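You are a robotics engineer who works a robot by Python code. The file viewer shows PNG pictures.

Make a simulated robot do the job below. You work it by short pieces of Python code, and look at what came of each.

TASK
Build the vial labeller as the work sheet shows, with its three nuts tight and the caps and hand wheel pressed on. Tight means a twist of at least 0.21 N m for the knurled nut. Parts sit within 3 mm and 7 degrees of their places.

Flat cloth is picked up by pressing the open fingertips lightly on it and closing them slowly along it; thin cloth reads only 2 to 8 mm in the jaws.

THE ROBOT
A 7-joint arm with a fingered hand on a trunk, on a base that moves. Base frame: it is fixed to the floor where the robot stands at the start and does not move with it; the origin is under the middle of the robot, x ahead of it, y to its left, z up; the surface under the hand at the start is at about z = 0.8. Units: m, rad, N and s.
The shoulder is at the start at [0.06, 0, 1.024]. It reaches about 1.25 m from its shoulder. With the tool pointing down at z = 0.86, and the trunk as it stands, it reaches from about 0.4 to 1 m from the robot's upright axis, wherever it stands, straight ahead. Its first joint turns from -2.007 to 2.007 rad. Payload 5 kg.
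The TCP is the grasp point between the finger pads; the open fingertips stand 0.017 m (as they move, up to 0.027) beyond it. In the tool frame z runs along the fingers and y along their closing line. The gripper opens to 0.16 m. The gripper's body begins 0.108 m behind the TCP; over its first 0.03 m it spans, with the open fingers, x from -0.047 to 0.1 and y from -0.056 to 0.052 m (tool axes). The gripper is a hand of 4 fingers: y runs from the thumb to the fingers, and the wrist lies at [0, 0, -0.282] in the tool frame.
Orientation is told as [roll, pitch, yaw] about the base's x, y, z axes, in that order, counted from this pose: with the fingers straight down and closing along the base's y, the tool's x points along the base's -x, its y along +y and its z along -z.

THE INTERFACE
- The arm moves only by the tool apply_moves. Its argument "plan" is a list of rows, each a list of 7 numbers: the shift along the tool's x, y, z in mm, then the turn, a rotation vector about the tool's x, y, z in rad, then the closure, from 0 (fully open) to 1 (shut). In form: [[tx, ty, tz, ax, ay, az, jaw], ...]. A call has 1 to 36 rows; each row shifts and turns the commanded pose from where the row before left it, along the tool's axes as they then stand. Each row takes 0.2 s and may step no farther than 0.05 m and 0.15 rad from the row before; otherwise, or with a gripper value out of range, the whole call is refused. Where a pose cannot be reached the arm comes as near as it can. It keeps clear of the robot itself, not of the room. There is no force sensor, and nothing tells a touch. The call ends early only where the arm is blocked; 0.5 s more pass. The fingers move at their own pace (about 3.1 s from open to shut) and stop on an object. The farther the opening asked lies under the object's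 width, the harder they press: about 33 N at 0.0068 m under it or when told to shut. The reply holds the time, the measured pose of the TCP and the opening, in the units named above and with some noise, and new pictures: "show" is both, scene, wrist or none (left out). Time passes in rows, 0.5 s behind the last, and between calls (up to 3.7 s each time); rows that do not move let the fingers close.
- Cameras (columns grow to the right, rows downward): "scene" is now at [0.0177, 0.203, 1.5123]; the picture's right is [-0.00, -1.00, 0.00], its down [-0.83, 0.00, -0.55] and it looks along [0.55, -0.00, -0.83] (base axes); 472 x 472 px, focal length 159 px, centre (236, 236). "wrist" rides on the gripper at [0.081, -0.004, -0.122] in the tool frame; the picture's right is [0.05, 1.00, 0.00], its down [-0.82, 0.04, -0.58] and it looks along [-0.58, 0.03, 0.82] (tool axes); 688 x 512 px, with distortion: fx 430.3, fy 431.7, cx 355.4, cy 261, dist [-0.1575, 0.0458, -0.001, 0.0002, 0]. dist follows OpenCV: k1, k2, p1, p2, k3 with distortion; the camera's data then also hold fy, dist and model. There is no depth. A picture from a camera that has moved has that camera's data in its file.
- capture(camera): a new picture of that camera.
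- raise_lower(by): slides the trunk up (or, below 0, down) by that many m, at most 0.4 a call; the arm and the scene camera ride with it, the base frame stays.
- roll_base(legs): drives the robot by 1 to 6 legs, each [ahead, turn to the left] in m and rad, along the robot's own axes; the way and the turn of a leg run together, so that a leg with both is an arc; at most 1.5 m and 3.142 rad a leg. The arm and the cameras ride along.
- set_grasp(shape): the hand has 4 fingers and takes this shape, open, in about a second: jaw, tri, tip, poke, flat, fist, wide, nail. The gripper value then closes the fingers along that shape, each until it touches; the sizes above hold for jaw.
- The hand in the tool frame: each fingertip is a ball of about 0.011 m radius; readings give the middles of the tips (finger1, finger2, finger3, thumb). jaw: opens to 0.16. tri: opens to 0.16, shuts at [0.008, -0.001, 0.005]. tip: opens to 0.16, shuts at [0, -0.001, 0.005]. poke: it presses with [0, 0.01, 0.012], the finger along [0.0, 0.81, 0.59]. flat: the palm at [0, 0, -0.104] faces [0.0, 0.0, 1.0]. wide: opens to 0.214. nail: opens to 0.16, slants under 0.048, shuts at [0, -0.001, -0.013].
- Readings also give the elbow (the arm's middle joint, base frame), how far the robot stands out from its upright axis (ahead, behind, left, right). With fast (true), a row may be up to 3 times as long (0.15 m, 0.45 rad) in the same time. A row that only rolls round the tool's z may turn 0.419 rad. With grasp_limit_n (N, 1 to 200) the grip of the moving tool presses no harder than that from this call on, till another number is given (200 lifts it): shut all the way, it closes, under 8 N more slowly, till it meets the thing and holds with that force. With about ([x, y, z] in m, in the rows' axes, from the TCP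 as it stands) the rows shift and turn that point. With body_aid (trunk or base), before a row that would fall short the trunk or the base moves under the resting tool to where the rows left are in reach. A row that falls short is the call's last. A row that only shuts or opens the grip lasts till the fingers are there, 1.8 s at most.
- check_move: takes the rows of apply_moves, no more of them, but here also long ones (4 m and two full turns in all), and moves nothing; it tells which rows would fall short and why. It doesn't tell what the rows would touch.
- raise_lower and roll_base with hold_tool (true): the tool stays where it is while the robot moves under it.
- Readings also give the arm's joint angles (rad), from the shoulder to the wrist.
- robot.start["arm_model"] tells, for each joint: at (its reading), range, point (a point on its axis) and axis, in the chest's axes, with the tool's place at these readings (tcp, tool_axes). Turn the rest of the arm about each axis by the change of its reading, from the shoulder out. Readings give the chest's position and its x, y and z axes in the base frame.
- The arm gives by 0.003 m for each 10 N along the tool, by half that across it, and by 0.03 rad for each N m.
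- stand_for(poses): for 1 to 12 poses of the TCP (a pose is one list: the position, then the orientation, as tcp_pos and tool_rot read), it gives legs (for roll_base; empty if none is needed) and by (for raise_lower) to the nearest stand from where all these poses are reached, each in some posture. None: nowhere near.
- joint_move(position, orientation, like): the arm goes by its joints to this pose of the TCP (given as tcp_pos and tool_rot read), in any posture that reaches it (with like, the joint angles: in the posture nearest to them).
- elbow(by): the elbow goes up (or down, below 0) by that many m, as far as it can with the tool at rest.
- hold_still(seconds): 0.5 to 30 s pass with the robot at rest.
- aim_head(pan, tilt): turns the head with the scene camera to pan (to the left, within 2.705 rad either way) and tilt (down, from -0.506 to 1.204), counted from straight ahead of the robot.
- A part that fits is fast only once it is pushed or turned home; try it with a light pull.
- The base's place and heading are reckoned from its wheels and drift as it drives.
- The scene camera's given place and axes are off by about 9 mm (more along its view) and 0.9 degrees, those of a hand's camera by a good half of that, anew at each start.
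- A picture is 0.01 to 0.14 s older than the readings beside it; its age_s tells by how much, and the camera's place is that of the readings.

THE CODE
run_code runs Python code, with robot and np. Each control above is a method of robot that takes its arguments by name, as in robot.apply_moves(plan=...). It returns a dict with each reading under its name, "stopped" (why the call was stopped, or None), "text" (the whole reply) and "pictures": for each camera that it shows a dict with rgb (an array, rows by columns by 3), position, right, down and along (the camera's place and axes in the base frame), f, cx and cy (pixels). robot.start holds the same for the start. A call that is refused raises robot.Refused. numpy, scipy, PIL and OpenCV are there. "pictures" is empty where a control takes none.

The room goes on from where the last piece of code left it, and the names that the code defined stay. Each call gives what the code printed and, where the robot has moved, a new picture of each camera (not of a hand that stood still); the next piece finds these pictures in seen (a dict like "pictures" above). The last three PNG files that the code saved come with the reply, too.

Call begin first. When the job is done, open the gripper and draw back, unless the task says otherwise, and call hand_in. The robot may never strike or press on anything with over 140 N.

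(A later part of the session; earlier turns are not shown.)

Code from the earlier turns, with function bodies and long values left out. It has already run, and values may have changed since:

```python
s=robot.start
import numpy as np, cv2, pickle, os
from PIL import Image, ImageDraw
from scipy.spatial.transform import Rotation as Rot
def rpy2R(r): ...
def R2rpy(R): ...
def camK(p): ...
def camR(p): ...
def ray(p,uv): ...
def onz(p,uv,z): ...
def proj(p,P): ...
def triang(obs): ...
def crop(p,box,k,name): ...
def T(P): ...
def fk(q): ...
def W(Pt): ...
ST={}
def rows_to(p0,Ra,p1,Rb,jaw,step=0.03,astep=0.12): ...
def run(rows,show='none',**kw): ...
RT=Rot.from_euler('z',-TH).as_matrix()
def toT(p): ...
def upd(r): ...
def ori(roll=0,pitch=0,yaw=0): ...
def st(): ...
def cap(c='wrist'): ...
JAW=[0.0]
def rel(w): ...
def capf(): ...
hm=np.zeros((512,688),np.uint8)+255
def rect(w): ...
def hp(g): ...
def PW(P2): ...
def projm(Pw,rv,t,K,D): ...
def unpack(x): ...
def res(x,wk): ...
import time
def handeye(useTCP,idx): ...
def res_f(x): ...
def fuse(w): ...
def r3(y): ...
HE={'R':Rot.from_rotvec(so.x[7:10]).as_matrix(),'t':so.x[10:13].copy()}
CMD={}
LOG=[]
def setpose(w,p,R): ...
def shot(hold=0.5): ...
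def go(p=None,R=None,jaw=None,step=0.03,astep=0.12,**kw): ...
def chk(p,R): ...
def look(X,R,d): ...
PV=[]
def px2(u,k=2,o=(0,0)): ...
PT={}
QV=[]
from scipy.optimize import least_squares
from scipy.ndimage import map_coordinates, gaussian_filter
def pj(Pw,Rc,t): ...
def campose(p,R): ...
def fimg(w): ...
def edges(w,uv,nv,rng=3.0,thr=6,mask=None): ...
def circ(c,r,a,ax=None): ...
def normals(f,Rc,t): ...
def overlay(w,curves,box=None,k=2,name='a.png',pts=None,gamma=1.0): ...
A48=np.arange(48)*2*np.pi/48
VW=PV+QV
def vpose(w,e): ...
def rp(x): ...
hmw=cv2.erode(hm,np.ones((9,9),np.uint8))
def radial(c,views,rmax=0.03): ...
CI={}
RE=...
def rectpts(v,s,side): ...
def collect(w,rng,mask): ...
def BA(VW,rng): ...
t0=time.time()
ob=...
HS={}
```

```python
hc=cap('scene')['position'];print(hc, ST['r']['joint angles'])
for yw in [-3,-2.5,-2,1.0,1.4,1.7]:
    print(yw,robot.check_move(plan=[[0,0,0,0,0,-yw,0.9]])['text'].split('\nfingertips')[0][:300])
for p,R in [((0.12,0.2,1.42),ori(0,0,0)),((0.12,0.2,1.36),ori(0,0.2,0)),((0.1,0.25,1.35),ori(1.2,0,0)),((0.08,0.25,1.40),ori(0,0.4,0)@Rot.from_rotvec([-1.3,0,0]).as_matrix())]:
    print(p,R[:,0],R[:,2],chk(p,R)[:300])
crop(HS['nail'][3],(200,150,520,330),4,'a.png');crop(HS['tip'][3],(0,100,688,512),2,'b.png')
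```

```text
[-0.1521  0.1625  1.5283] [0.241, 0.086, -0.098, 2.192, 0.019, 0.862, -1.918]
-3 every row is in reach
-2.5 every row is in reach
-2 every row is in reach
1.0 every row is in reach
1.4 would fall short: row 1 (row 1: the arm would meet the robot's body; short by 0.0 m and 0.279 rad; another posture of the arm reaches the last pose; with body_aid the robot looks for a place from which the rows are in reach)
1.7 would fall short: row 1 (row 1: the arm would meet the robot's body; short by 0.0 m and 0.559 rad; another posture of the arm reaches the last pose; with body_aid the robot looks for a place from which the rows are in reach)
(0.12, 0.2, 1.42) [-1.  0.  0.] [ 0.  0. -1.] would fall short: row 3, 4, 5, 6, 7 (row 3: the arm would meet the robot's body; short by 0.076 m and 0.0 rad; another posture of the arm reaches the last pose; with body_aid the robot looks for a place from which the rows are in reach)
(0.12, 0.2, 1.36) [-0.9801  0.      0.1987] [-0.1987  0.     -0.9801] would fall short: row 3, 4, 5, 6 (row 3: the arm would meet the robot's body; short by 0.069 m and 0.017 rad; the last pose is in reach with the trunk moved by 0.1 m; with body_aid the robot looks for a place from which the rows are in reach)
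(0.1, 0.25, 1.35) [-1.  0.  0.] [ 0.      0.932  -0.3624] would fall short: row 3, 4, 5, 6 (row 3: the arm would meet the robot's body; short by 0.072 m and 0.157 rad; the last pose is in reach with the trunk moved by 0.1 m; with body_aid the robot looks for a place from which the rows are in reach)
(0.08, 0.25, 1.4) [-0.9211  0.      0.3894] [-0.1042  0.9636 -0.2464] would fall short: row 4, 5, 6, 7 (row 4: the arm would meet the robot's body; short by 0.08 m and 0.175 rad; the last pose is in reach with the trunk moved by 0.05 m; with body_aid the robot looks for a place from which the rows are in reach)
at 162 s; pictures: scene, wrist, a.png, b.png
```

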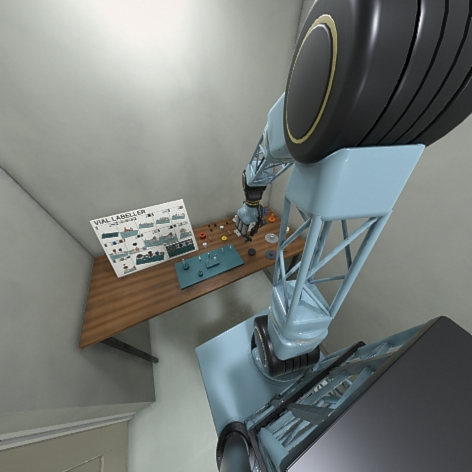

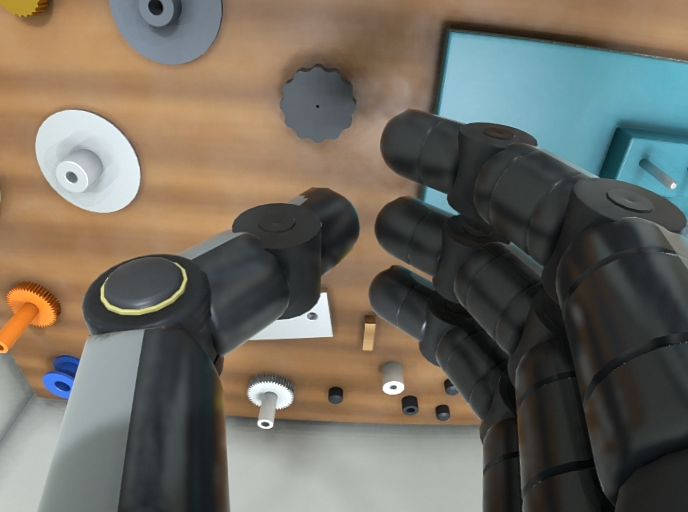

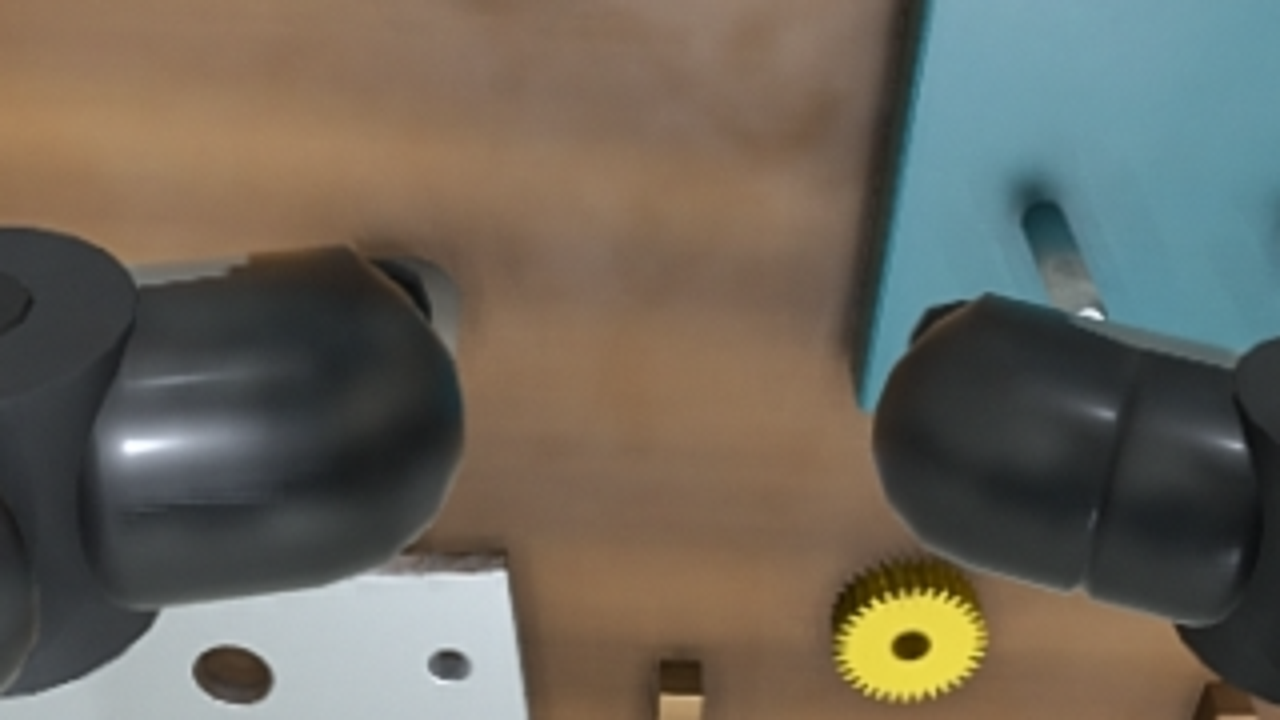

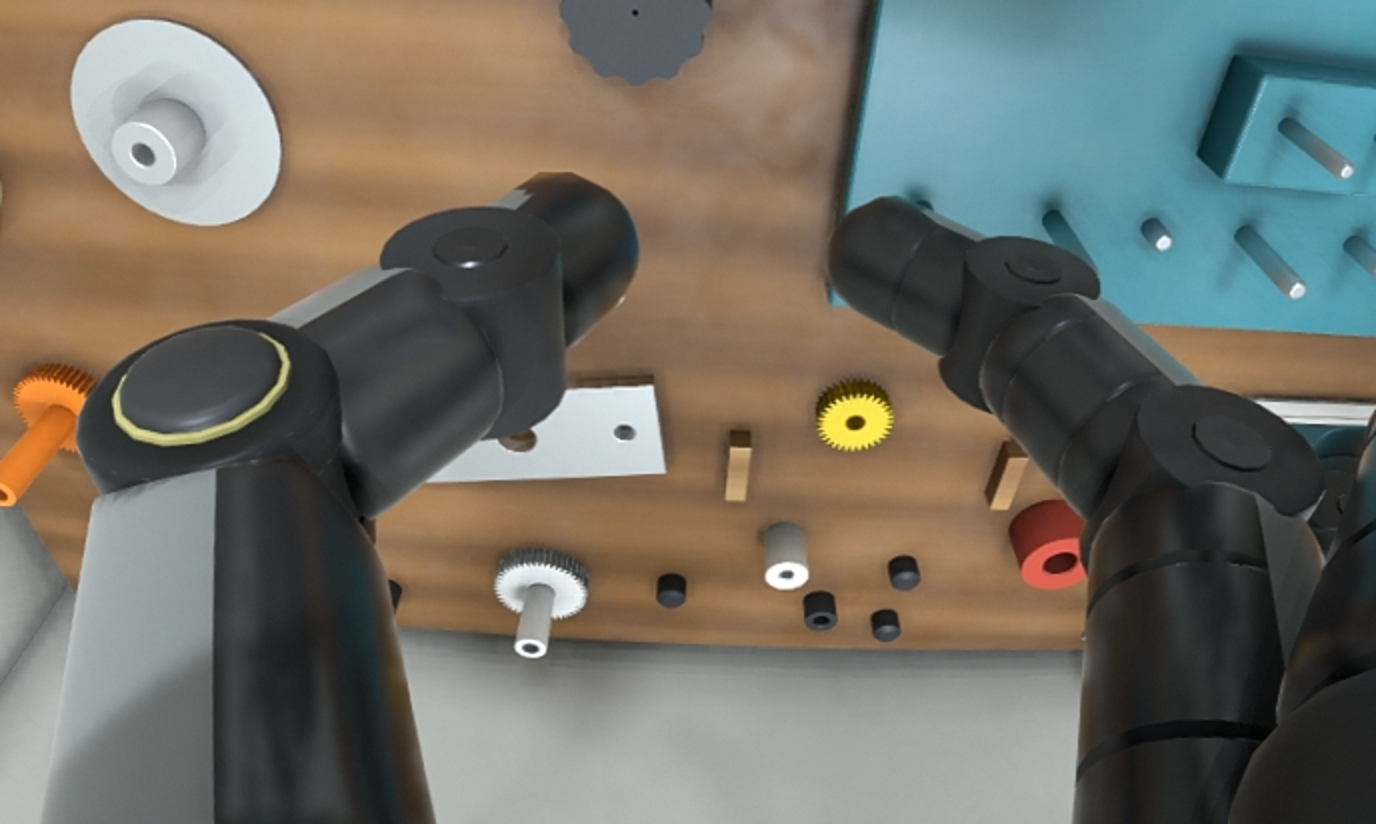

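```python
res_=[]
for x in (0.14,0.18,0.22,0.26):
  for z in (1.25,1.32,1.40):
    for R,nm in ((ori(0,0,0),'down'),(ori(0,0.3,0),'p.3'),(ori(1.0,0,0),'roll1')):
        p=np.array([x,0.25,z]);pm=np.array([0.33,0.25,z])
        rows=rows_to(CMD['p'],CMD['R'],pm,R,0.8,0.1,0.3)+rows_to(pm,R,p,R,0.8,0.1,0.3)
        t_=robot.check_move(plan=rows)['text']
        if t_.startswith('every'):
            v=hc-(p-0.06*R[:,2]);print(x,z,nm,np.linalg.norm(v).round(3),(R.T@v/np.linalg.norm(v)).round(2))
```

```text
0.14 1.25 p.3 0.39 [ 0.93 -0.22 -0.31]
0.14 1.32 p.3 0.356 [ 0.96 -0.25 -0.15]
0.18 1.25 p.3 0.423 [ 0.94 -0.21 -0.25]
0.18 1.32 p.3 0.391 [ 0.97 -0.22 -0.1 ]
0.18 1.4 down 0.35 [ 0.95 -0.25 -0.2 ]
0.22 1.25 down 0.44 [ 0.85 -0.2  -0.5 ]
0.22 1.25 p.3 0.457 [ 0.96 -0.19 -0.21]
0.22 1.32 down 0.41 [ 0.91 -0.21 -0.36]
0.22 1.32 p.3 0.427 [ 0.98 -0.2  -0.07]
0.22 1.4 down 0.388 [ 0.96 -0.23 -0.18]
0.26 1.25 down 0.474 [ 0.87 -0.18 -0.46]
0.26 1.25 p.3 0.491 [ 0.97 -0.18 -0.17]
0.26 1.32 down 0.447 [ 0.92 -0.2  -0.33]
0.26 1.32 p.3 0.464 [ 0.98 -0.19 -0.04]
0.26 1.4 down 0.427 [ 0.97 -0.21 -0.16]
at 162 s; pictures: scene, wrist
```

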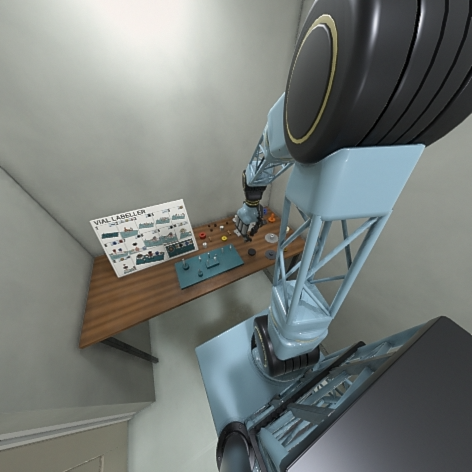

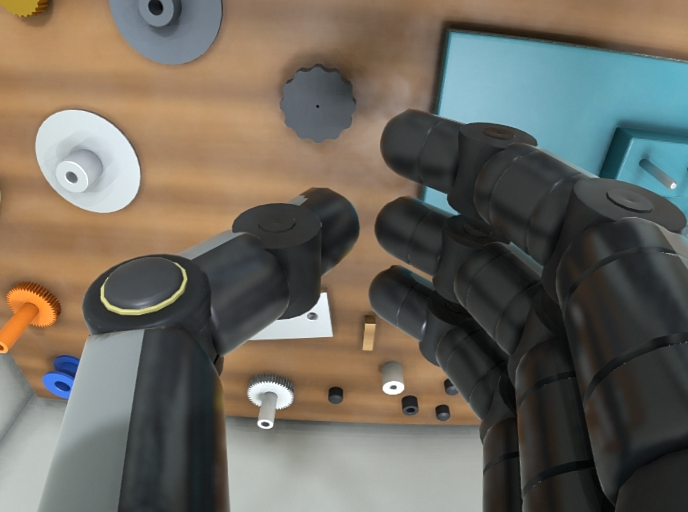

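```python
upd(robot.set_grasp(shape='tip'));JAW[0]=0.8
Rh=ori(0,0.1,0.2)
rows=rows_to(CMD['p'],CMD['R'],np.array([0.33,0.25,1.38]),Rh,0.8,0.1,0.3)+rows_to(np.array([0.33,0.25,1.38]),Rh,np.array([0.18,0.25,1.40]),Rh,0.8,0.1,0.3)
print(robot.check_move(plan=rows)['text'][:200])
go([0.30,-0.1,1.12],ori());go([0.33,0.25,1.38],Rh);go([0.18,0.25,1.40],Rh)
upd(robot.aim_head(pan=0.2,tilt=-0.4))
def sideview(sc,P,R):
    yy,zz=np.meshgrid(np.arange(-140,160,0.5)/1000,np.arange(-260,40,0.5)/1000)
    Pw=P+np.stack([0*yy,yy,zz],-1).reshape(-1,3)@R.T
    uv=(proj(sc,Pw)-0.5).reshape(600,600,2).astype(np.float32)
    im=cv2.remap(sc['rgb'],uv[...,0],uv[...,1],cv2.INTER_CUBIC);im=np.ascontiguousarray(im)
    for k in range(0,600,40): im[k,::4]=(255,0,0);im[::4,k]=(255,0,0)
    im[520,::2]=(0,255,0);im[::2,280]=(0,255,0);return im
SV=[]
for shp,js in [('tip',[0.9,0.7]),('nail',[0.85])]:
    upd(robot.set_grasp(shape=shp))
    for j in js:
        go(jaw=j);w=shot(1.5);im=sideview(cap('scene'),w['P'],w['Rt'])
        for t_ in w['tips']: cv2.circle(im,(int(280+t_[1]*2000),int(520+t_[2]*2000)),22,(255,255,0),1)
        SV.append(im)
Image.fromarray(np.hstack(SV)).save('a.png')
```

```text
every row is in reach
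fingertips at the last pose, as now bent (base frame): [[-0.141, 0.356, 1.414], [-0.099, 0.359, 1.393], [-0.101, 0.4, 1.405], [0.042, 0.25, 1.394]]
at 185 s; pictures: scene, wrist, a.png
```

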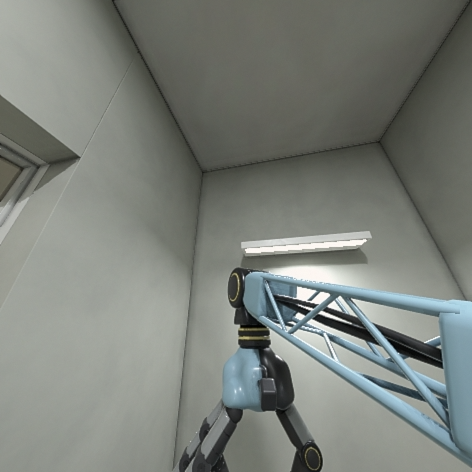

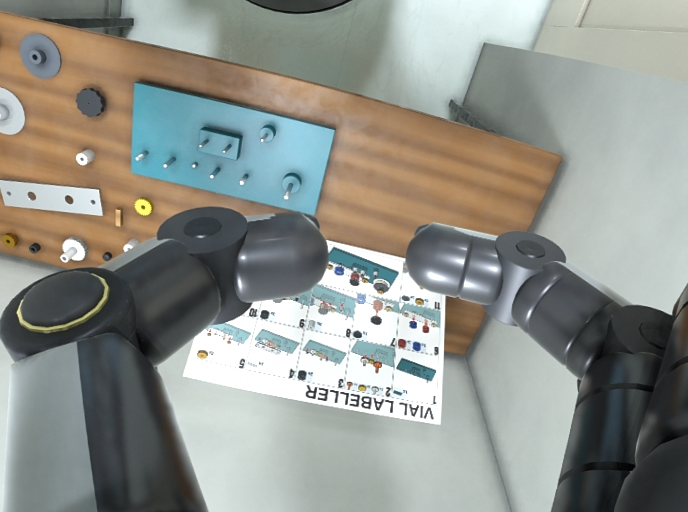

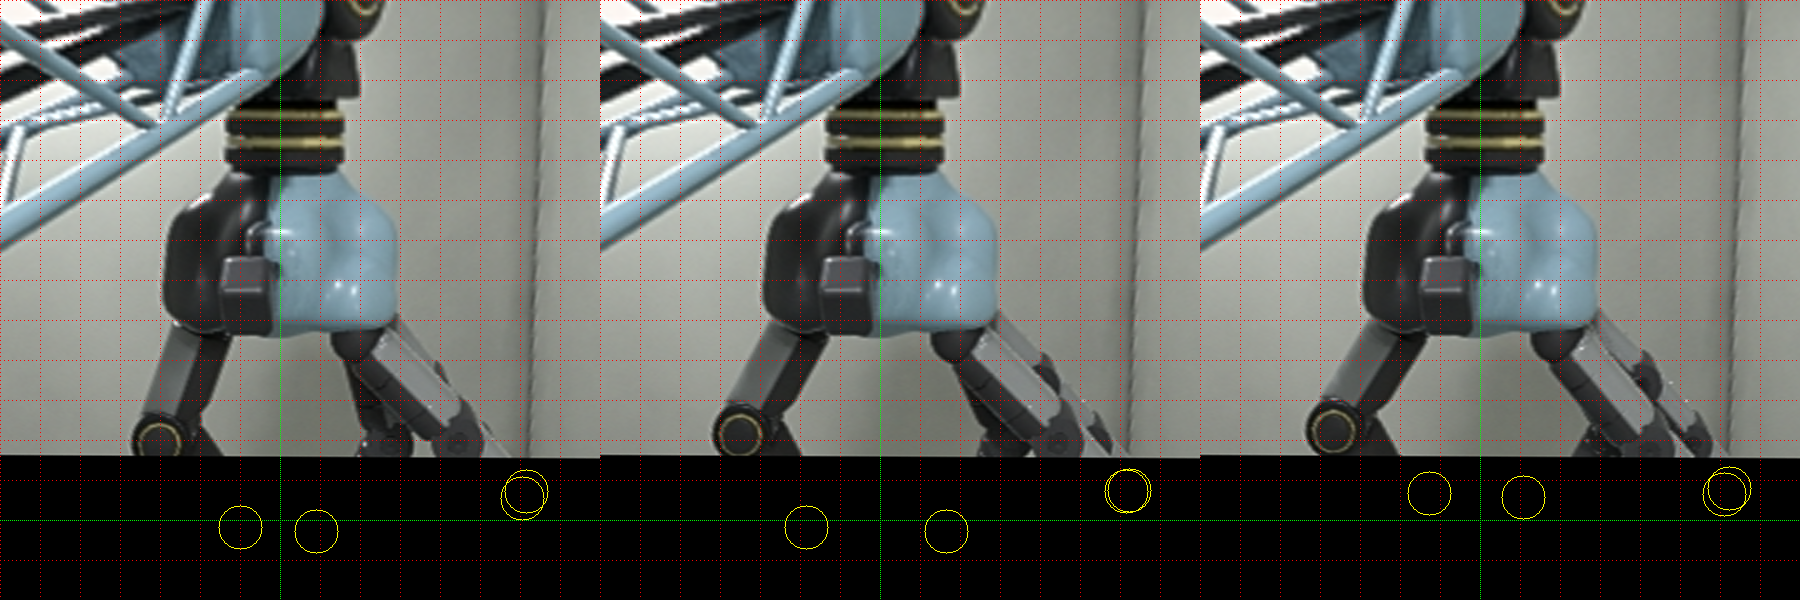

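```python
upd(robot.aim_head(pan=0.2,tilt=-0.2))
def sideview(sc,P,R):
    yy,zz=np.meshgrid(np.arange(-100,150,1/3)/1000,np.arange(-120,30,1/3)/1000)
    Pw=P+np.stack([0*yy,yy,zz],-1).reshape(-1,3)@R.T
    uv=(proj(sc,Pw)-0.5).reshape(450,750,2).astype(np.float32)
    im=cv2.remap(sc['rgb'],uv[...,0],uv[...,1],cv2.INTER_CUBIC);im=np.ascontiguousarray(im)
    for k in range(0,750,60): im[::6,k]=(255,0,0)
    for k in range(0,450,60): im[k,::6]=(255,0,0)
    im[360,::2]=(0,255,0);im[::2,300]=(0,255,0);return im
SV=[]
for shp,js in [('nail',[0.85]),('tip',[0.9,0.7]),('jaw',[0.65])]:
    upd(robot.set_grasp(shape=shp))
    for j in js:
        go(jaw=j);w=shot(1.5);im=sideview(cap('scene'),w['P'],w['Rt'])
        for t_ in w['tips']: cv2.circle(im,(int(300+t_[1]*3000),int(360+t_[2]*3000)),33,(255,255,0),1)
        SV.append(im)
Image.fromarray(np.vstack([np.hstack(SV[:2]),np.hstack(SV[2:])])).save('a.png')
```

```text
at 204 s; pictures: scene, wrist, a.png
```

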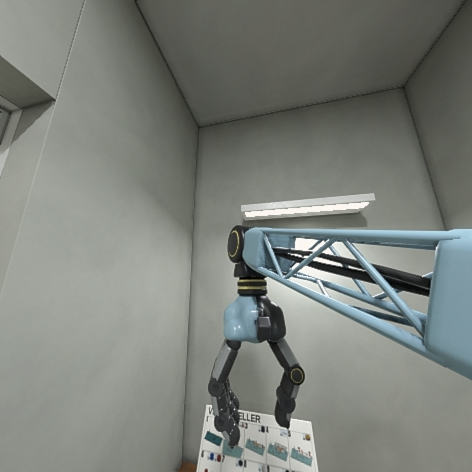

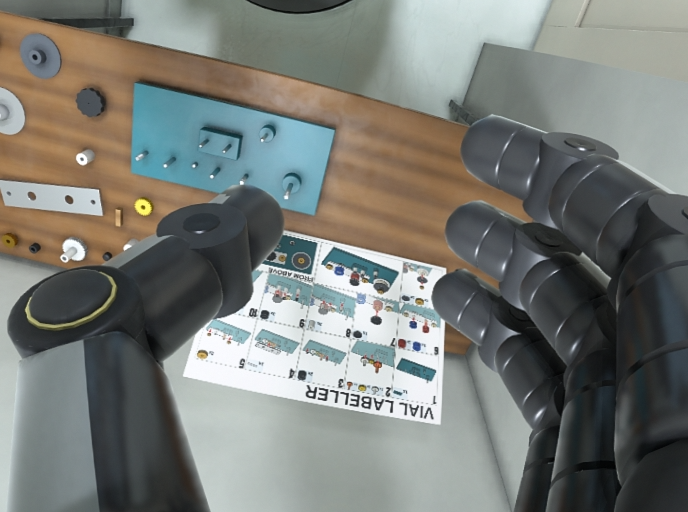

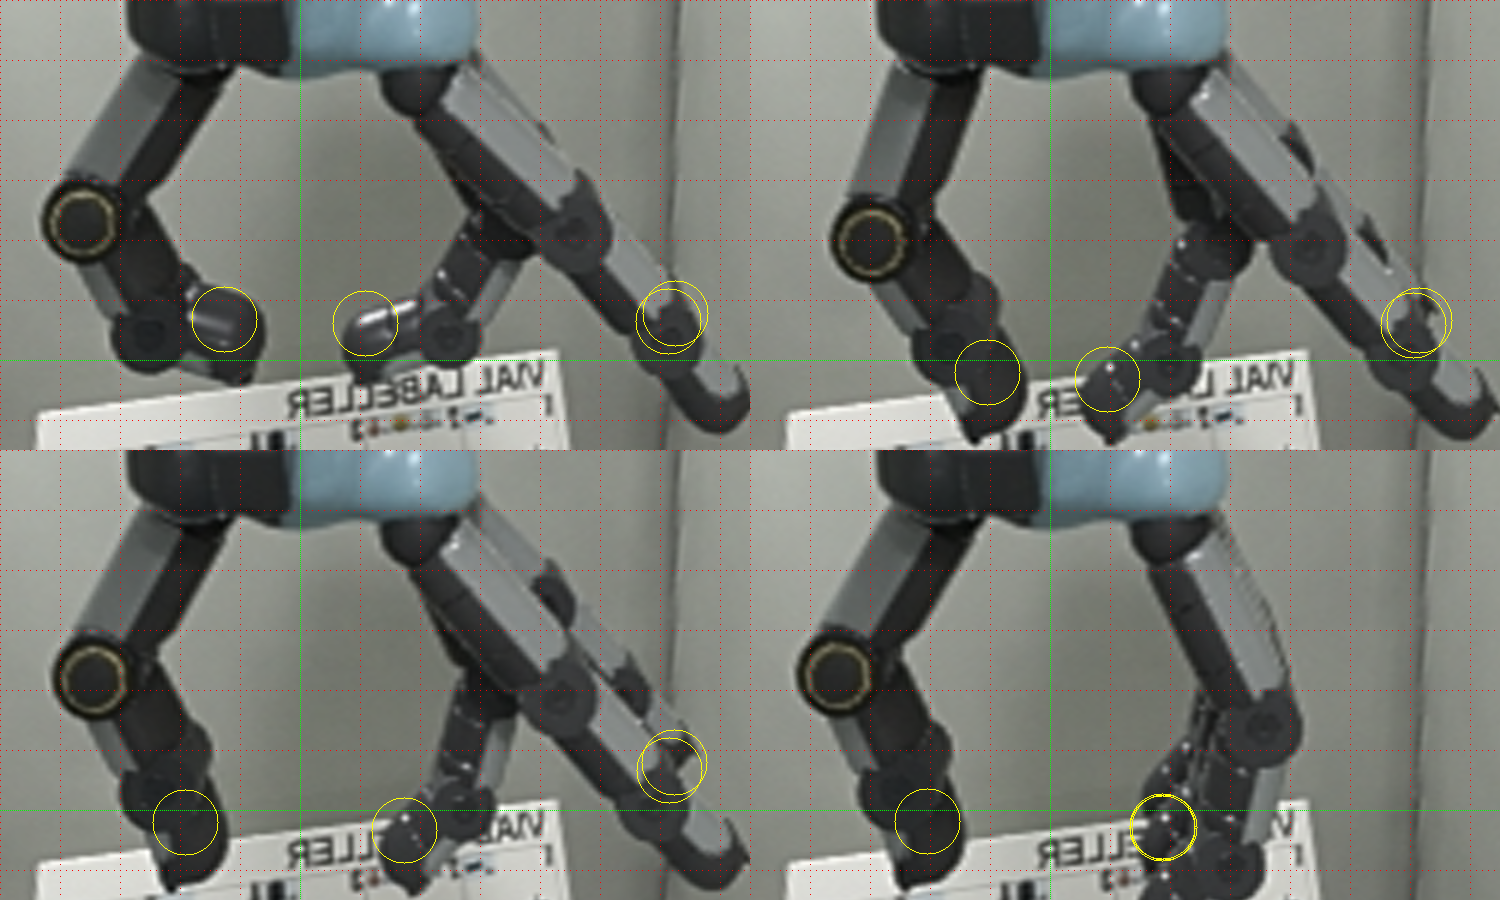

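```python
upd(robot.set_grasp(shape='tip'));JAW[0]=0.75
go([0.33,0.25,1.38],Rh);go([0.30,-0.1,1.12],ori());upd(robot.aim_head(pan=-0.2,tilt=0.75))
w0=toT(s['pictures']['wrist']);w0['cx']-=.5;w0['cy']-=.5;setpose(w0,RT@np.array(s['tcp_pos']),RT@rpy2R(s['tool_rot']))
A=[];b=[]
for w,uvs in [(QV[3],[px2((424,795)),px2((372,990))]),(w0,[(387,275),(401,500)])]:
    for v in ray(w,uvs):
        n_=np.array([-v[1],v[0]]);n_/=np.linalg.norm(n_);A.append(n_);b.append(n_@w['position'][:2]);print(n_,b[-1])
print(np.linalg.lstsq(np.array(A),np.array(b),rcond=None)[0], onz(w0,(394,259),0.7995))
go([0.42,-0.36,0.98],ori(0,-0.2,-0.5));w1=shot();print(w1['e'])
go([0.55,-0.2,0.98],ori(0,-0.2,-1.0));w2=shot();print(w2['e'])
crop(w1,(0,0,688,512),2,'a.png');crop(w2,(0,0,688,512),2,'b.png')
```

```text
[0.5947 0.804 ] -0.022565704558336817
[0.59   0.8074] -0.02544654748670451
[0.5192 0.8547] -0.10219672653864957
[0.5276 0.8495] -0.09675557930016528
[ 0.7159 -0.5563] [ 0.6959 -0.53    0.7995]
[-2.1302 -0.9195  0.205   0.3738 -3.65    1.4643]
[-1.0593 -0.5559  0.6667 -3.933  -6.0391 -2.1995]
at 217 s; pictures: scene, wrist, a.png, b.png
```

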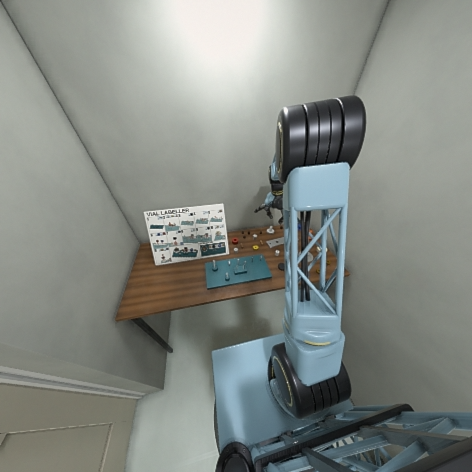

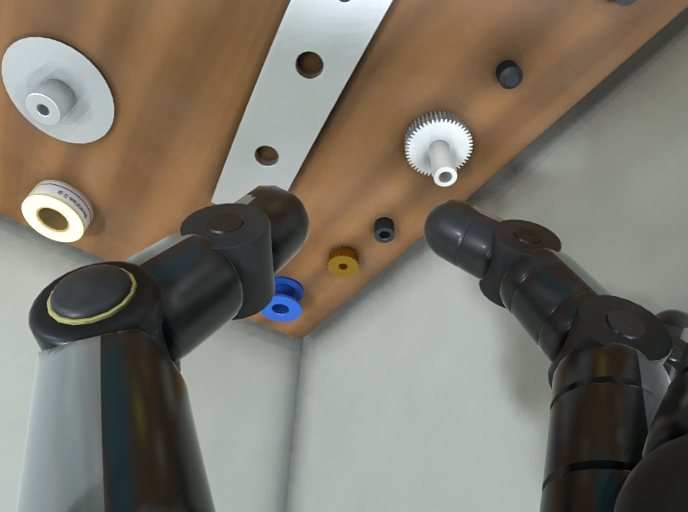

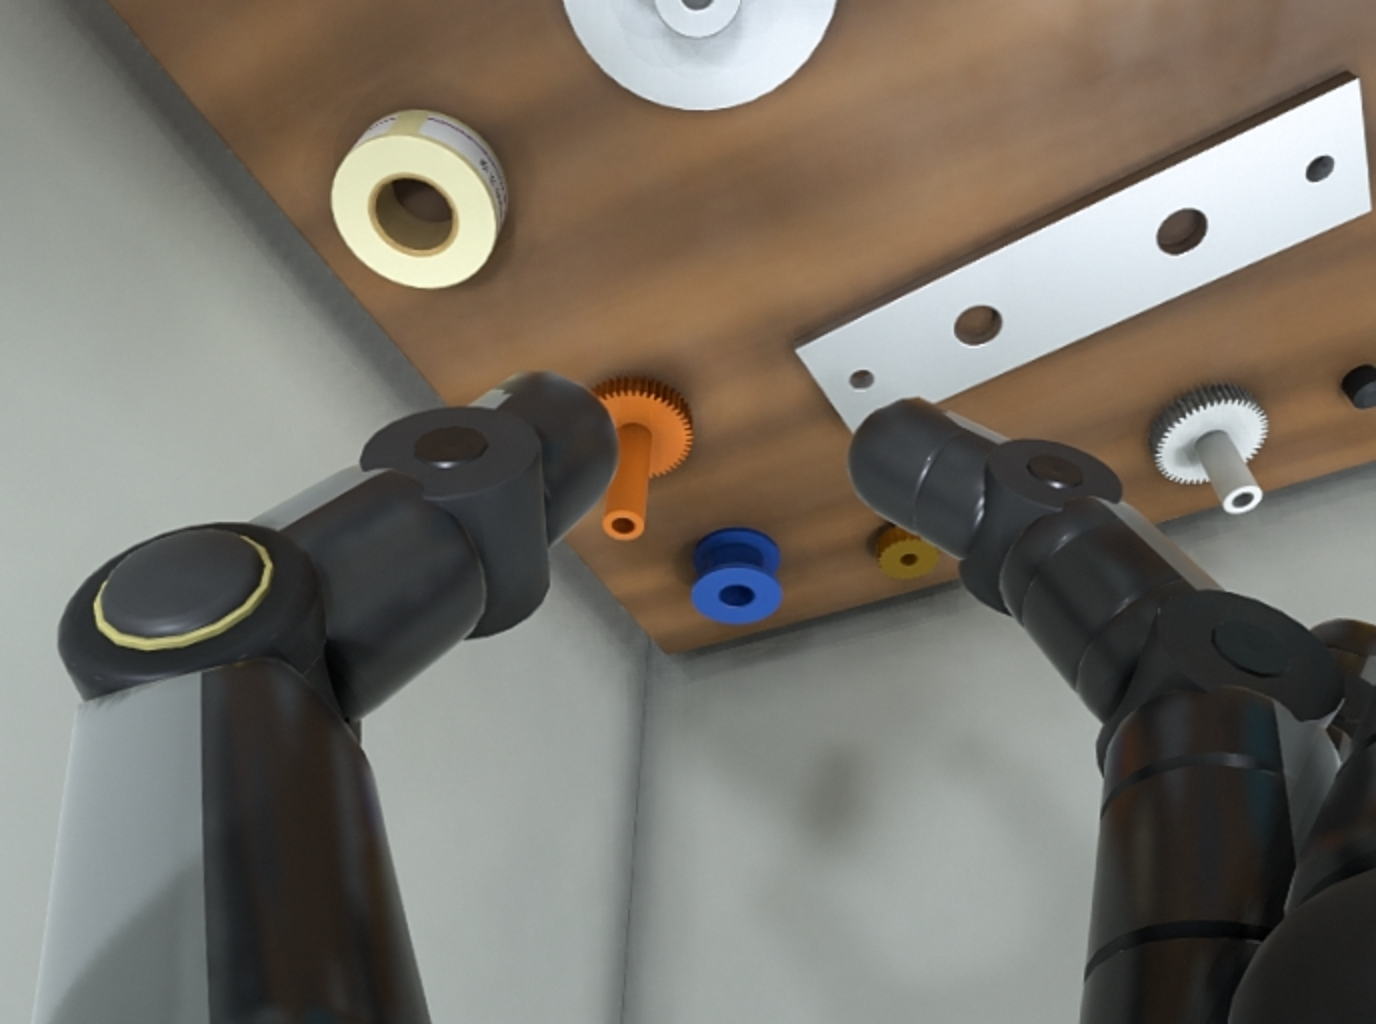

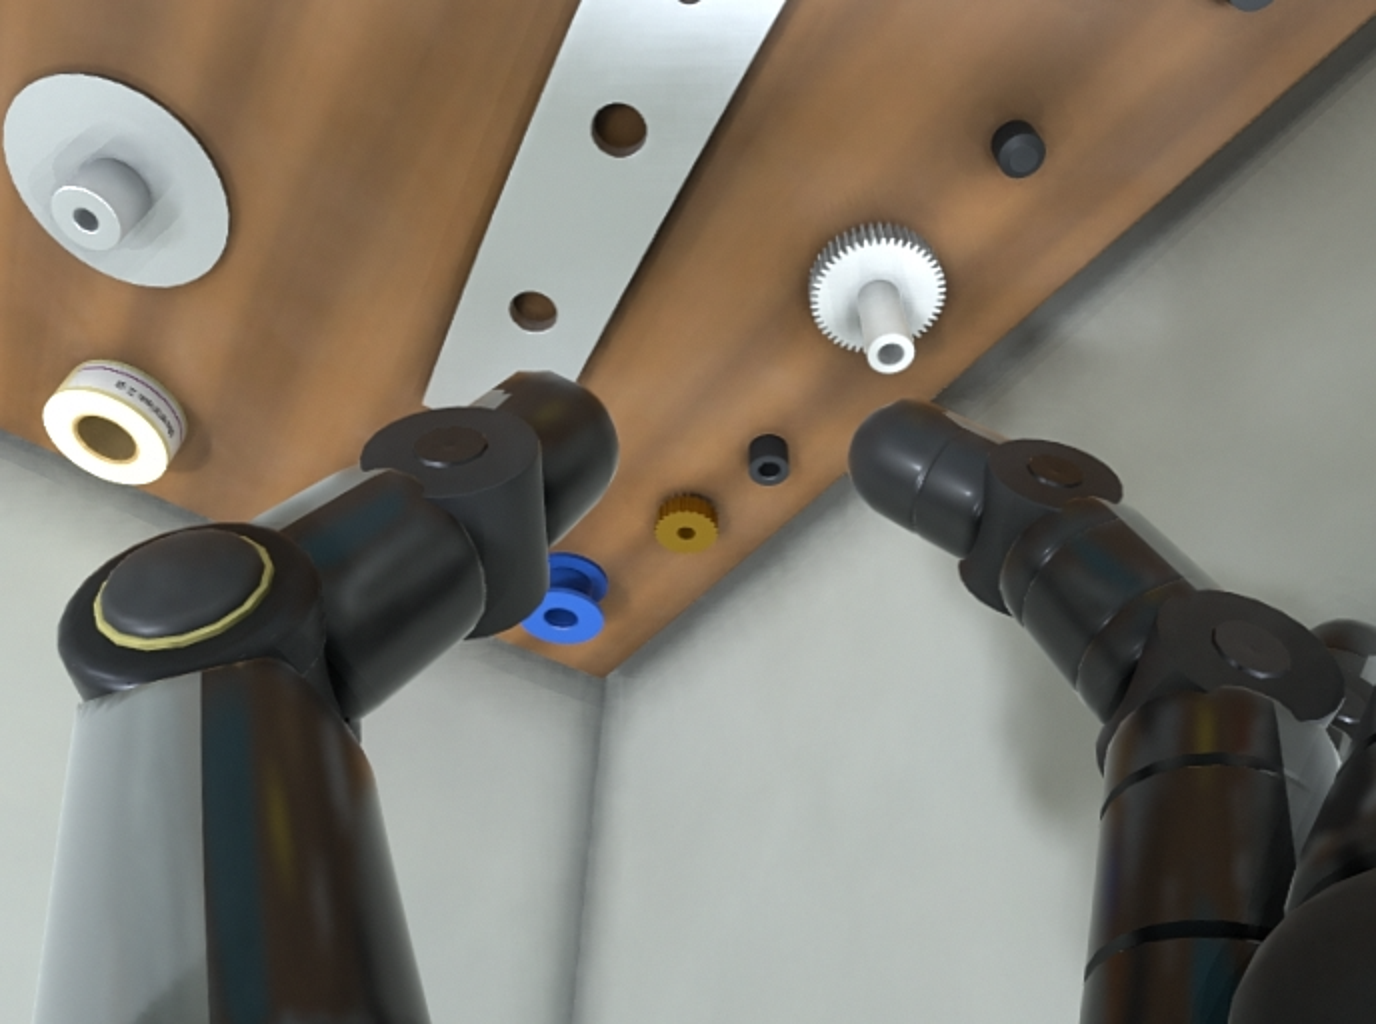

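```python
go([0.45,-0.15,0.98],ori(0,0,-0.3))
for w,uvs in [(w1,[px2((649,650)),px2((625,1000))]),(w2,[px2((605,700)),px2((575,1000))])]:
    for v in ray(w,uvs):
        n_=np.array([-v[1],v[0]]);n_/=np.linalg.norm(n_);A.append(n_);b.append(n_@w['position'][:2])
print(np.linalg.lstsq(np.array(A),np.array(b),rcond=None)[0])
lib7=r'''
ZT=0.7995;ZP=0.8175
SHAPE=['tip']
def hand(g,shape=None):
    shape=shape or SHAPE[0]; S=[];lab=[]
    def seg(a,b,ra,rb,l):
        a=np.array(a,float);b=np.array(b,float);n=int(np.linalg.norm(b-a)/6)+2
        for s in np.linspace(0,1,n): S.append(np.r_[a+(b-a)*s,ra+(rb-ra)*s]);lab.append(l)
    g=g*1000;h=g/2;k=min(1,max(0,(g-48)/112))
    tt=np.array([0,-(h+12.5),4]);td=tt+[0,-12+20*k,-20-3*k];tp=np.array([0,-53-0.25*min(g,48)-10*k,-48-min(g,48)*0.08-6*k])
    seg(tt,td,12.3,14,'thumb');seg(td,tp,14.5,16,'thumb2');seg(tp,[0,-33,-108],16,15,'thumb3');S.append(np.r_[tt+[0,-4,11.5],3.5]);lab.append('tnail')
    act={'tip':[0],'tri':[30,0],'jaw':[30,0,-30]}[shape]
    for x in (30,0,-30):
        if x in act:
            ft=np.array([x,h+10.3,6]);fd=ft+[0,19-19*k,-13-9*k];fp=np.array([x,52+0.21*g,-44-6*k])
            seg(ft,fd,11,12,'finger');seg(fd,fp,12.5,13.5,'finger2');seg(fp,[x,38,-100],13.5,13,'finger3');S.append(np.r_[ft+[0,2,11.5],3.5]);lab.append('fnail')
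        else:
            seg([x,125,-15],[x,38,-100],11.5,14,'spare');S.append([x,137,-19,3.5]);lab.append('spare')
    for x in (-25,0,25):
        for y in (-33,0,33): seg([x,y,-125],[x,y,-150],25,25,'palm')
    seg([60,-4,-125],[83,-4,-125],20,20,'cam');seg([0,0,-170],[0,0,-230],40,45,'wrist');S.append([0,0,-282,62]);lab.append('wrist')
    return np.array(S,float)/1000,np.array(lab)
CYL={};BOX={}
def dists(P,r,skip=()):
    out={}
    for n,L in CYL.items():
        if n in skip: continue
        ds=[]
        for (x,y,rad,z0,z1) in L:
            a=np.hypot(P[:,0]-x,P[:,1]-y)-rad;b=np.maximum(P[:,2]-z1,z0-P[:,2])
            ds.append(np.hypot(np.maximum(a,0),np.maximum(b,0))+np.minimum(np.maximum(a,b),0)-r)
        out[n]=np.min(ds,0)
    for n,v in BOX.items():
        if n in skip: continue
        c,s=np.cos(v[3]),np.sin(v[3]);dx=P[:,0]-v[0];dy=P[:,1]-v[1]
        q=np.stack([np.abs(c*dx+s*dy)-v[4],np.abs(-s*dx+c*dy)-v[5],P[:,2]-v[2]],1)
        out[n]=np.linalg.norm(np.maximum(q,0),axis=1)+np.minimum(q.max(1),0)-r
    if 'table' not in skip: out['table']=P[:,2]-ZT-r
    out['wallB']=0.712-P[:,0]-r;out['wallR']=P[:,1]+0.547-r;out['wallL']=0.65-P[:,1]-r
    q=np.stack([(P[:,0]-0.486)*-0.866+(P[:,2]-0.803)*0.5,0.089-P[:,1],P[:,2]-1.07],1)
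    out['sheet']=np.linalg.norm(np.maximum(q,0),axis=1)+np.minimum(q.max(1),0)-r
    return out
def clear(p,R,g,skip=(),n=3,shape=None):
    S,lab=hand(g,shape);d=dists(np.array(p)+S[:,:3]@R.T,S[:,3],skip)
    return sorted([(round(float(v.min())*1000,1),k,str(lab[v.argmin()])) for k,v in d.items()])[:n]
def pathclear(p0,R0_,p1,R1,g,skip=(),shape=None):
    rv=Rot.from_matrix(R0_.T@R1).as_rotvec();n=int(max(np.linalg.norm(np.array(p1)-p0)/0.008,np.linalg.norm(rv)/0.06))+2
    return min(clear(p0+(np.array(p1)-p0)*s,R0_@Rot.from_rotvec(rv*s).as_matrix(),g,skip,1,shape)[0] for s in np.linspace(0,1,n))
def j4(g): return float(np.clip(1-g/0.16,0,1))
def sgo(p=None,R=None,jaw=None,skip=(),margin=3,g=None,**kw):
    p=CMD['p'] if p is None else np.array(p,float); R=CMD['R'] if R is None else R
    c=pathclear(CMD['p'],CMD['R'],p,R,g if g is not None else max(ST['r']['finger_gap'],(1-(JAW[0] if jaw is None else jaw))*0.16),skip)
    if c[0]<margin: raise RuntimeError('too close '+str(c))
    return go(p,R,jaw,**kw)
def shape(s):
    upd(robot.set_grasp(shape=s));SHAPE[0]=s;JAW[0]=0.0
DIM=dict(yel=[(17,0,11.2)],wr1=[(10.6,0,26)],wr2=[(10.6,0,26)],wr3=[(10.6,0,26)],red=[(20,0,26)],sp1=[(9,0,14)],sp2=[(9,0,14)],nut1=[(15,0,15)],nut2=[(15,0,15)],nut3=[(15,0,15)],
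 blue=[(22.3,0,26)],org=[(25,0,11.5),(8,0,62)],wht=[(25,0,11.5),(8,0,46)],roll=[(28,0,22)],d1=[(42,0,3),(12,0,26)],d2=[(36,0,3),(10.5,0,17)],wheel=[(24.5,0,20)],cap1=[(8,0,12)],cap2=[(8,0,12)],cap3=[(8,0,12)])
def setpart(n,x,y,z): CYL[n]=[(x,y,r/1000,z+a/1000,z+b/1000) for r,a,b in DIM[n]]
'''
open('lib7.py','w').write(lib7);exec(lib7)
for n in DIM:
    v=CI[n] if n in CI else PT[n];setpart(n,v[0],v[1],ZT)
for n in 'sR pW pY pO sL sp gR gM gL'.split(): CYL[n]=[(CI[n][0],CI[n][1],0.003 if n[0]=='g' else 0.004,ZP,CI[n][2])]
CYL['bossS']=[(CI['sp'][0],CI['sp'][1],0.0155,ZP,0.837)];CYL['bossG']=[(CI['gL'][0],CI['gL'][1],0.0115,ZP,0.8395)]
BOX['plate']=RE['plate'].copy();BOX['plate'][2]=ZP;BOX['block']=RE['block'].copy();BOX['block'][2]=0.8395;BOX['bridge']=RE['bridge'].copy()
BOX['st1']=np.array([0.54,-0.130,0.8115,0,0.019,0.005]);BOX['st2']=np.array([0.54,0.0,0.8115,0,0.019,0.005])
print('earlier pose',clear([0.55,-0.2,0.98],ori(0,-0.2,-1.0),0.04))
for yw in np.arange(-3,1.2,0.3):
    R=ori(0,0,yw);print(round(yw,1),clear([*CI['yel'][:2],ZT+0.021],R,0.046,('yel','table'),1),clear([*CI['pY'][:2],ZP+0.021],R,0.044,('pY','plate'),2))
```

```text
[ 0.7077 -0.5505]
earlier pose [(29.4, 'wallB', 'spare'), (130.0, 'wht', 'fnail'), (152.8, 'wr2', 'fnail')]
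-3.0 [(2.5, 'st1', 'finger')] [(-11.2, 'pO', 'thumb'), (-9.2, 'pW', 'finger')]
-2.7 [(-0.2, 'st1', 'finger')] [(-0.0, 'block', 'thumb'), (0.6, 'pO', 'thumb')]
-2.4 [(4.3, 'st1', 'finger')] [(-8.6, 'block', 'thumb'), (2.3, 'gM', 'thumb2')]
-2.1 [(11.9, 'st1', 'finger2')] [(-12.7, 'block', 'thumb'), (-10.1, 'gR', 'thumb2')]
-1.8 [(11.6, 'sp1', 'spare')] [(-12.7, 'block', 'thumb'), (-9.6, 'gR', 'thumb2')]
-1.5 [(11.9, 'plate', 'thumb2')] [(-2.3, 'block', 'thumb'), (7.0, 'gR', 'thumb2')]
-1.2 [(13.6, 'sp1', 'spare')] [(0.9, 'sheet', 'spare'), (7.9, 'block', 'thumb')]
-0.9 [(-1.5, 'red', 'spare')] [(7.6, 'sheet', 'spare'), (16.2, 'pW', 'thumb')]
-0.6 [(3.6, 'red', 'spare')] [(6.1, 'pW', 'thumb'), (7.3, 'pO', 'finger')]
-0.3 [(-1.5, 'red', 'spare')] [(-5.3, 'pW', 'thumb'), (-3.6, 'pO', 'finger')]
-0.0 [(4.8, 'wr1', 'spare')] [(-16.5, 'pW', 'thumb'), (-13.6, 'pO', 'finger')]
0.3 [(-1.5, 'wr1', 'spare')] [(-4.9, 'pW', 'thumb'), (-3.2, 'pO', 'finger')]
0.6 [(3.1, 'pY', 'spare')] [(-7.6, 'block', 'finger'), (5.0, 'gM', 'finger2')]
0.9 [(-9.9, 'pW', 'spare')] [(-12.0, 'block', 'finger'), (0.2, 'gR', 'finger2')]
1.2 [(-10.6, 'sR', 'spare')] [(-15.3, 'gR', 'finger2'), (-15.0, 'block', 'finger')]
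at 219 s; pictures: scene, wrist
```

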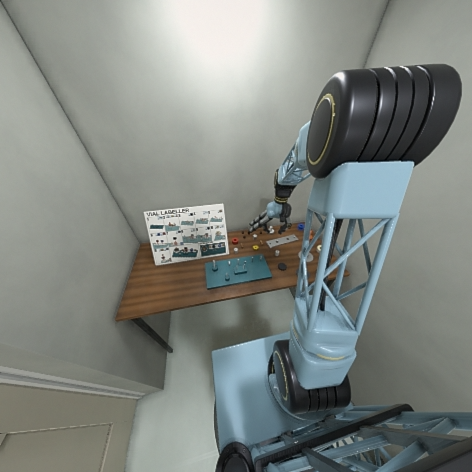

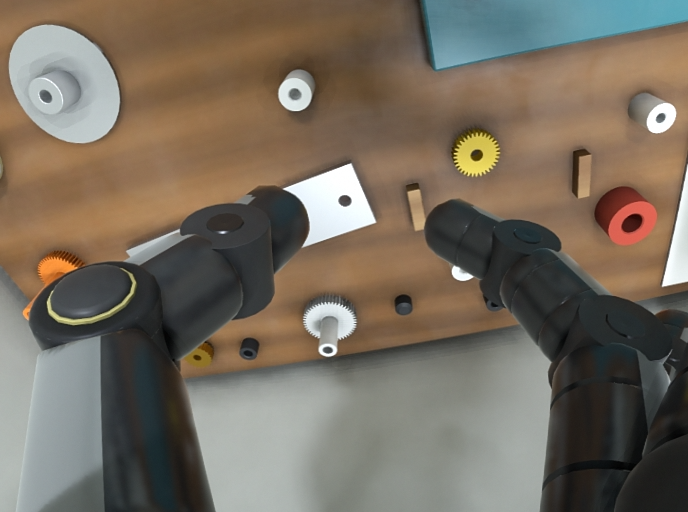

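```python
lib7=open('lib7.py').read().replace("0.712-P","0.707-P").replace("CYL={};BOX={}","CYL=globals().get('CYL',{});BOX=globals().get('BOX',{})");open('lib7.py','w').write(lib7);exec(lib7)
lib8=r'''
HELD={}
def handmask(w,pad=0.002,held=True):
    S,lab=hand(max(w['gap'],0));m=np.zeros((512,688),np.uint8)+255
    keep=~np.isin(lab,['palm','cam','wrist']);S=S[keep]
    if held and HELD:
        ex=[]
        for r,a,b in DIM.get(HELD['n'],[]):
            for z in np.linspace(a,b,4): ex.append((r/1000+0.001,HELD['t']+HELD['R']@np.array([0,0,z/1000])))
            pts=np.concatenate([pj(circ(c,rr,A48[::2],HELD['R']),HE['R'],HE['t']) for rr,c in ex[-4:]])
            cv2.fillConvexPoly(m,cv2.convexHull(pts.astype(np.int32)),0)
    for s in S:
        c=(s[:3]-HE['t'])@HE['R']
        if c[2]<0.03 or np.hypot(c[0],c[1])>1.4*c[2]: continue
        d=np.linalg.norm(c);a=c/d;u=np.cross(a,[0,1,0]);u/=np.linalg.norm(u);v=np.cross(a,u)
        ring=c+(s[3]+pad)*1.03*(np.cos(A48[::4])[:,None]*u+np.sin(A48[::4])[:,None]*v)
        if (np.hypot(ring[:,0],ring[:,1])>2.0*ring[:,2]).any(): continue
        cv2.fillConvexPoly(m,cv2.convexHull(pj(ring,np.eye(3),np.zeros(3)).astype(np.int32)),0)
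    m[330:,:150]=0;m[330:,560:]=0
    return m
def visible(Pw,t,skip=()):
    d=t-Pw;d/=np.linalg.norm(d,axis=1,keepdims=True);s=np.arange(0.004,0.1,0.003)
    Q=(Pw[:,None]+s[None,:,None]*d[:,None]).reshape(-1,3)
    D=dists(Q,0.0007,tuple(skip)+('table',));D.pop('sheet')
    return (np.min(list(D.values()),0).reshape(len(Pw),-1)>0).all(1)
GONE=set()
def collect2(w,rng,mask,excl=()):
    Rc,t=campose(w['P'],w['Rt']);out=[];sk=(HELD['n'],) if HELD else ()
    for n,v in CI.items():
        if n in GONE or n in excl or n.startswith('boss'): continue
        c=(v[:3]-t)@Rc
        if not 0.05<c[2]<0.36 or np.hypot(c[0],c[1])>1.1*c[2]: continue
        for j in range(3,len(v)):
            A=A48[::3] if v[j]<0.006 else A48[::2]
            uv,nv=normals(lambda d:circ(v[:3],v[j],A+d),Rc,t);q,ok,g=edges(w,uv,nv,min(rng,0.8*v[j]*430/c[2]),8,mask)
            if ok.mean()>0.4: ok&=visible(circ(v[:3],v[j],A),t,sk+(n,))
            if ok.mean()>0.4: out.append((n,circ(v[:3],v[j],A)[ok],q[ok],nv[ok]))
    for n,v in RE.items():
        if n in GONE or n in excl: continue
        s=np.tile(np.linspace(-0.95,0.95,30 if n!='block' else 10),4);side=np.repeat(np.arange(4),len(s)//4)
        Pw=rectpts(v,s,side);cc=(Pw-t)@Rc;f=(cc[:,2]>0.05)&(cc[:,2]<0.4)&(np.linalg.norm(cc[:,:2],axis=1)<1.2*cc[:,2])
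        if f.sum()<4: continue
        s,side,Pw=s[f],side[f],Pw[f]
        uv,nv=normals(lambda d:rectpts(v,s+d,side),Rc,t);q,ok,g=edges(w,uv,nv,rng,8,mask);ok&=visible(Pw,t,sk+(n,))
        if ok.sum()>3: out.append((n,Pw[ok],q[ok],nv[ok]))
    return out
def vpose(w,e): return w['P0']+e[:3]*1e-3,Rot.from_rotvec(e[3:]*1e-3).as_matrix()@w['R0']
def loc(w,excl=(),verbose=True):
    m=handmask(w);e=np.zeros(6);sg=np.array([.45,.45,.45,.9,.9,.9])
    for rng in (4,2.2,1.5):
        o=collect2(w,rng,m,excl)
        if not o: print('no landmarks');w['obs']=None;return w
        Pw,q,nv=[np.concatenate([z[k] for z in o]) for k in (1,2,3)]
        def f(e):
            r=((pj(Pw,*campose(*vpose(w,e)))-q)*nv).sum(1)/0.35
            return np.r_[r/(1+(r/1.2)**2)**0.35*0.4,e/sg]
        so=least_squares(f,e);e=so.x;setpose(w,*vpose(w,e))
    r=((pj(Pw,*campose(*vpose(w,e)))-q)*nv).sum(1);w['E']=e;w['obs']=q;w['mask']=m
    w['off']=w['P']-w['cp'];w['roff']=Rot.from_matrix(w['Rt']@w['cR'].T).as_rotvec()
    w['sd']=np.sqrt(np.diag(np.linalg.inv(so.jac.T@so.jac)))
    if verbose: print('loc P',(w['P']*1000).round(1),'off',(w['off']*1000).round(2),(w['roff']*1000).round(1),'E',e.round(1),'sd',w['sd'][:3].round(2),'n',len(r),'med',np.median(np.abs(r)).round(2),'gap',w['gap'])
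    return w
def fitcirc(w,c,rs,free='xy',mask=None,rng0=5,thr=6,ax=None,dz=None,verbose=True):
    Rc,t=campose(w['P'],w['Rt']);c=np.array(c,float);rs=np.array(rs,float);dz=np.zeros(len(rs)) if dz is None else np.array(dz);ax=np.eye(3) if ax is None else ax
    mask=handmask(w,0.001,False) if mask is None else mask;x=np.zeros(5+len(rs))
    sg=np.r_[5,5,3 if 'z' in free else 1e-3,[100 if 't' in free else 1e-3]*2,[1 if 'r' in free else 0.05]*len(rs)]
    def mod(x,d=0):
        a=Rot.from_rotvec([x[3]*1e-3,x[4]*1e-3,0]).as_matrix()@ax
        return np.concatenate([circ(c+x[:3]*1e-3+a[:,2]*dz[i],rs[i]+x[5+i]*1e-3,A48+d,a) for i in range(len(rs))])
    for rng in (rng0,max(2,rng0/2),1.5):
        uv,nv=normals(lambda d:mod(x,d),Rc,t);q,ok,g=edges(w,uv,nv,rng,thr,mask)
        def f(x):
            r=((pj(mod(x),Rc,t)-q)*nv).sum(1)[ok]/(0.15*rng)
            return np.r_[r/(1+r**2)**0.35,x/sg]
        x=least_squares(f,x,x_scale=np.minimum(sg,1)).x
    r=((pj(mod(x),Rc,t)-q)*nv).sum(1)[ok];w['fit']=mod(x);w['fitq']=q[ok]
    if verbose: print('circ',((c+x[:3]*1e-3)*1000).round(2),'d',x[:3].round(2),'tilt',x[3:5].round(0),'D',((rs+x[5:]*1e-3)*2000).round(2),'n',ok.sum(),'med',np.median(np.abs(r)).round(2))
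    return c+x[:3]*1e-3,Rot.from_rotvec([x[3]*1e-3,x[4]*1e-3,0]).as_matrix()@ax
def view(w,extra=(),box=(194,90,534,350),k=3,name='a.png',gamma=0.8):
    pts=[w[k_] for k_ in ('obs','fitq') if w.get(k_) is not None]
    return overlay(w,list(extra),box,k,name,np.concatenate(pts) if pts else None,gamma)
PINCH=np.array([0,-0.0006,0.005])
OFF=[np.array([-0.0013,0.0001,0.0002])]
def pinch_at(X,R): return np.array(X)-R@PINCH-OFF[0]
'''
open('lib8.py','w').write(lib8);exec(lib8)
print(np.mean(LOG,0),np.std(LOG,0))
R=ori(0,0,-1.3);Y=CI['yel']
sgo(pinch_at([Y[0],Y[1],ZT+0.10],R),R,jaw=j4(0.046));sgo(pinch_at([Y[0],Y[1],ZT+0.035],R),R)
w=loc(shot());c,_=fitcirc(w,Y[:3],[Y[3]]);print(w['q'])
view(w,box=(0,0,688,512),k=2);Image.fromarray(np.where(w['mask'][...,None]>0,w['rgb'],w['rgb']//2+[80,0,0]).astype(np.uint8)).save('b.png')
```

```text
[-1.1968  0.3715 -0.023   2.791  -5.2316 -0.3155] [0.3612 0.4865 0.3839 2.6098 2.6137 1.7896]
loc P [506.2 -81.5 840.7] off [-0.61 -1.28  1.38] [-1.  -4.5 -2.1] E [-0.3 -0.2  0.1 -0.1  0.7  0.2] sd [0.09 0.1  0.13] n 266 med 0.2 gap 0.0451
circ [504.87 -80.24 810.65] d [-0.05  0.    0.  ] tilt [-0. -0.] D [9.01] n 48 med 0.07
[-0.094  0.532 -0.29   1.899  0.216  0.737 -0.579]
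at 223 s; pictures: scene, wrist, a.png, b.png
```

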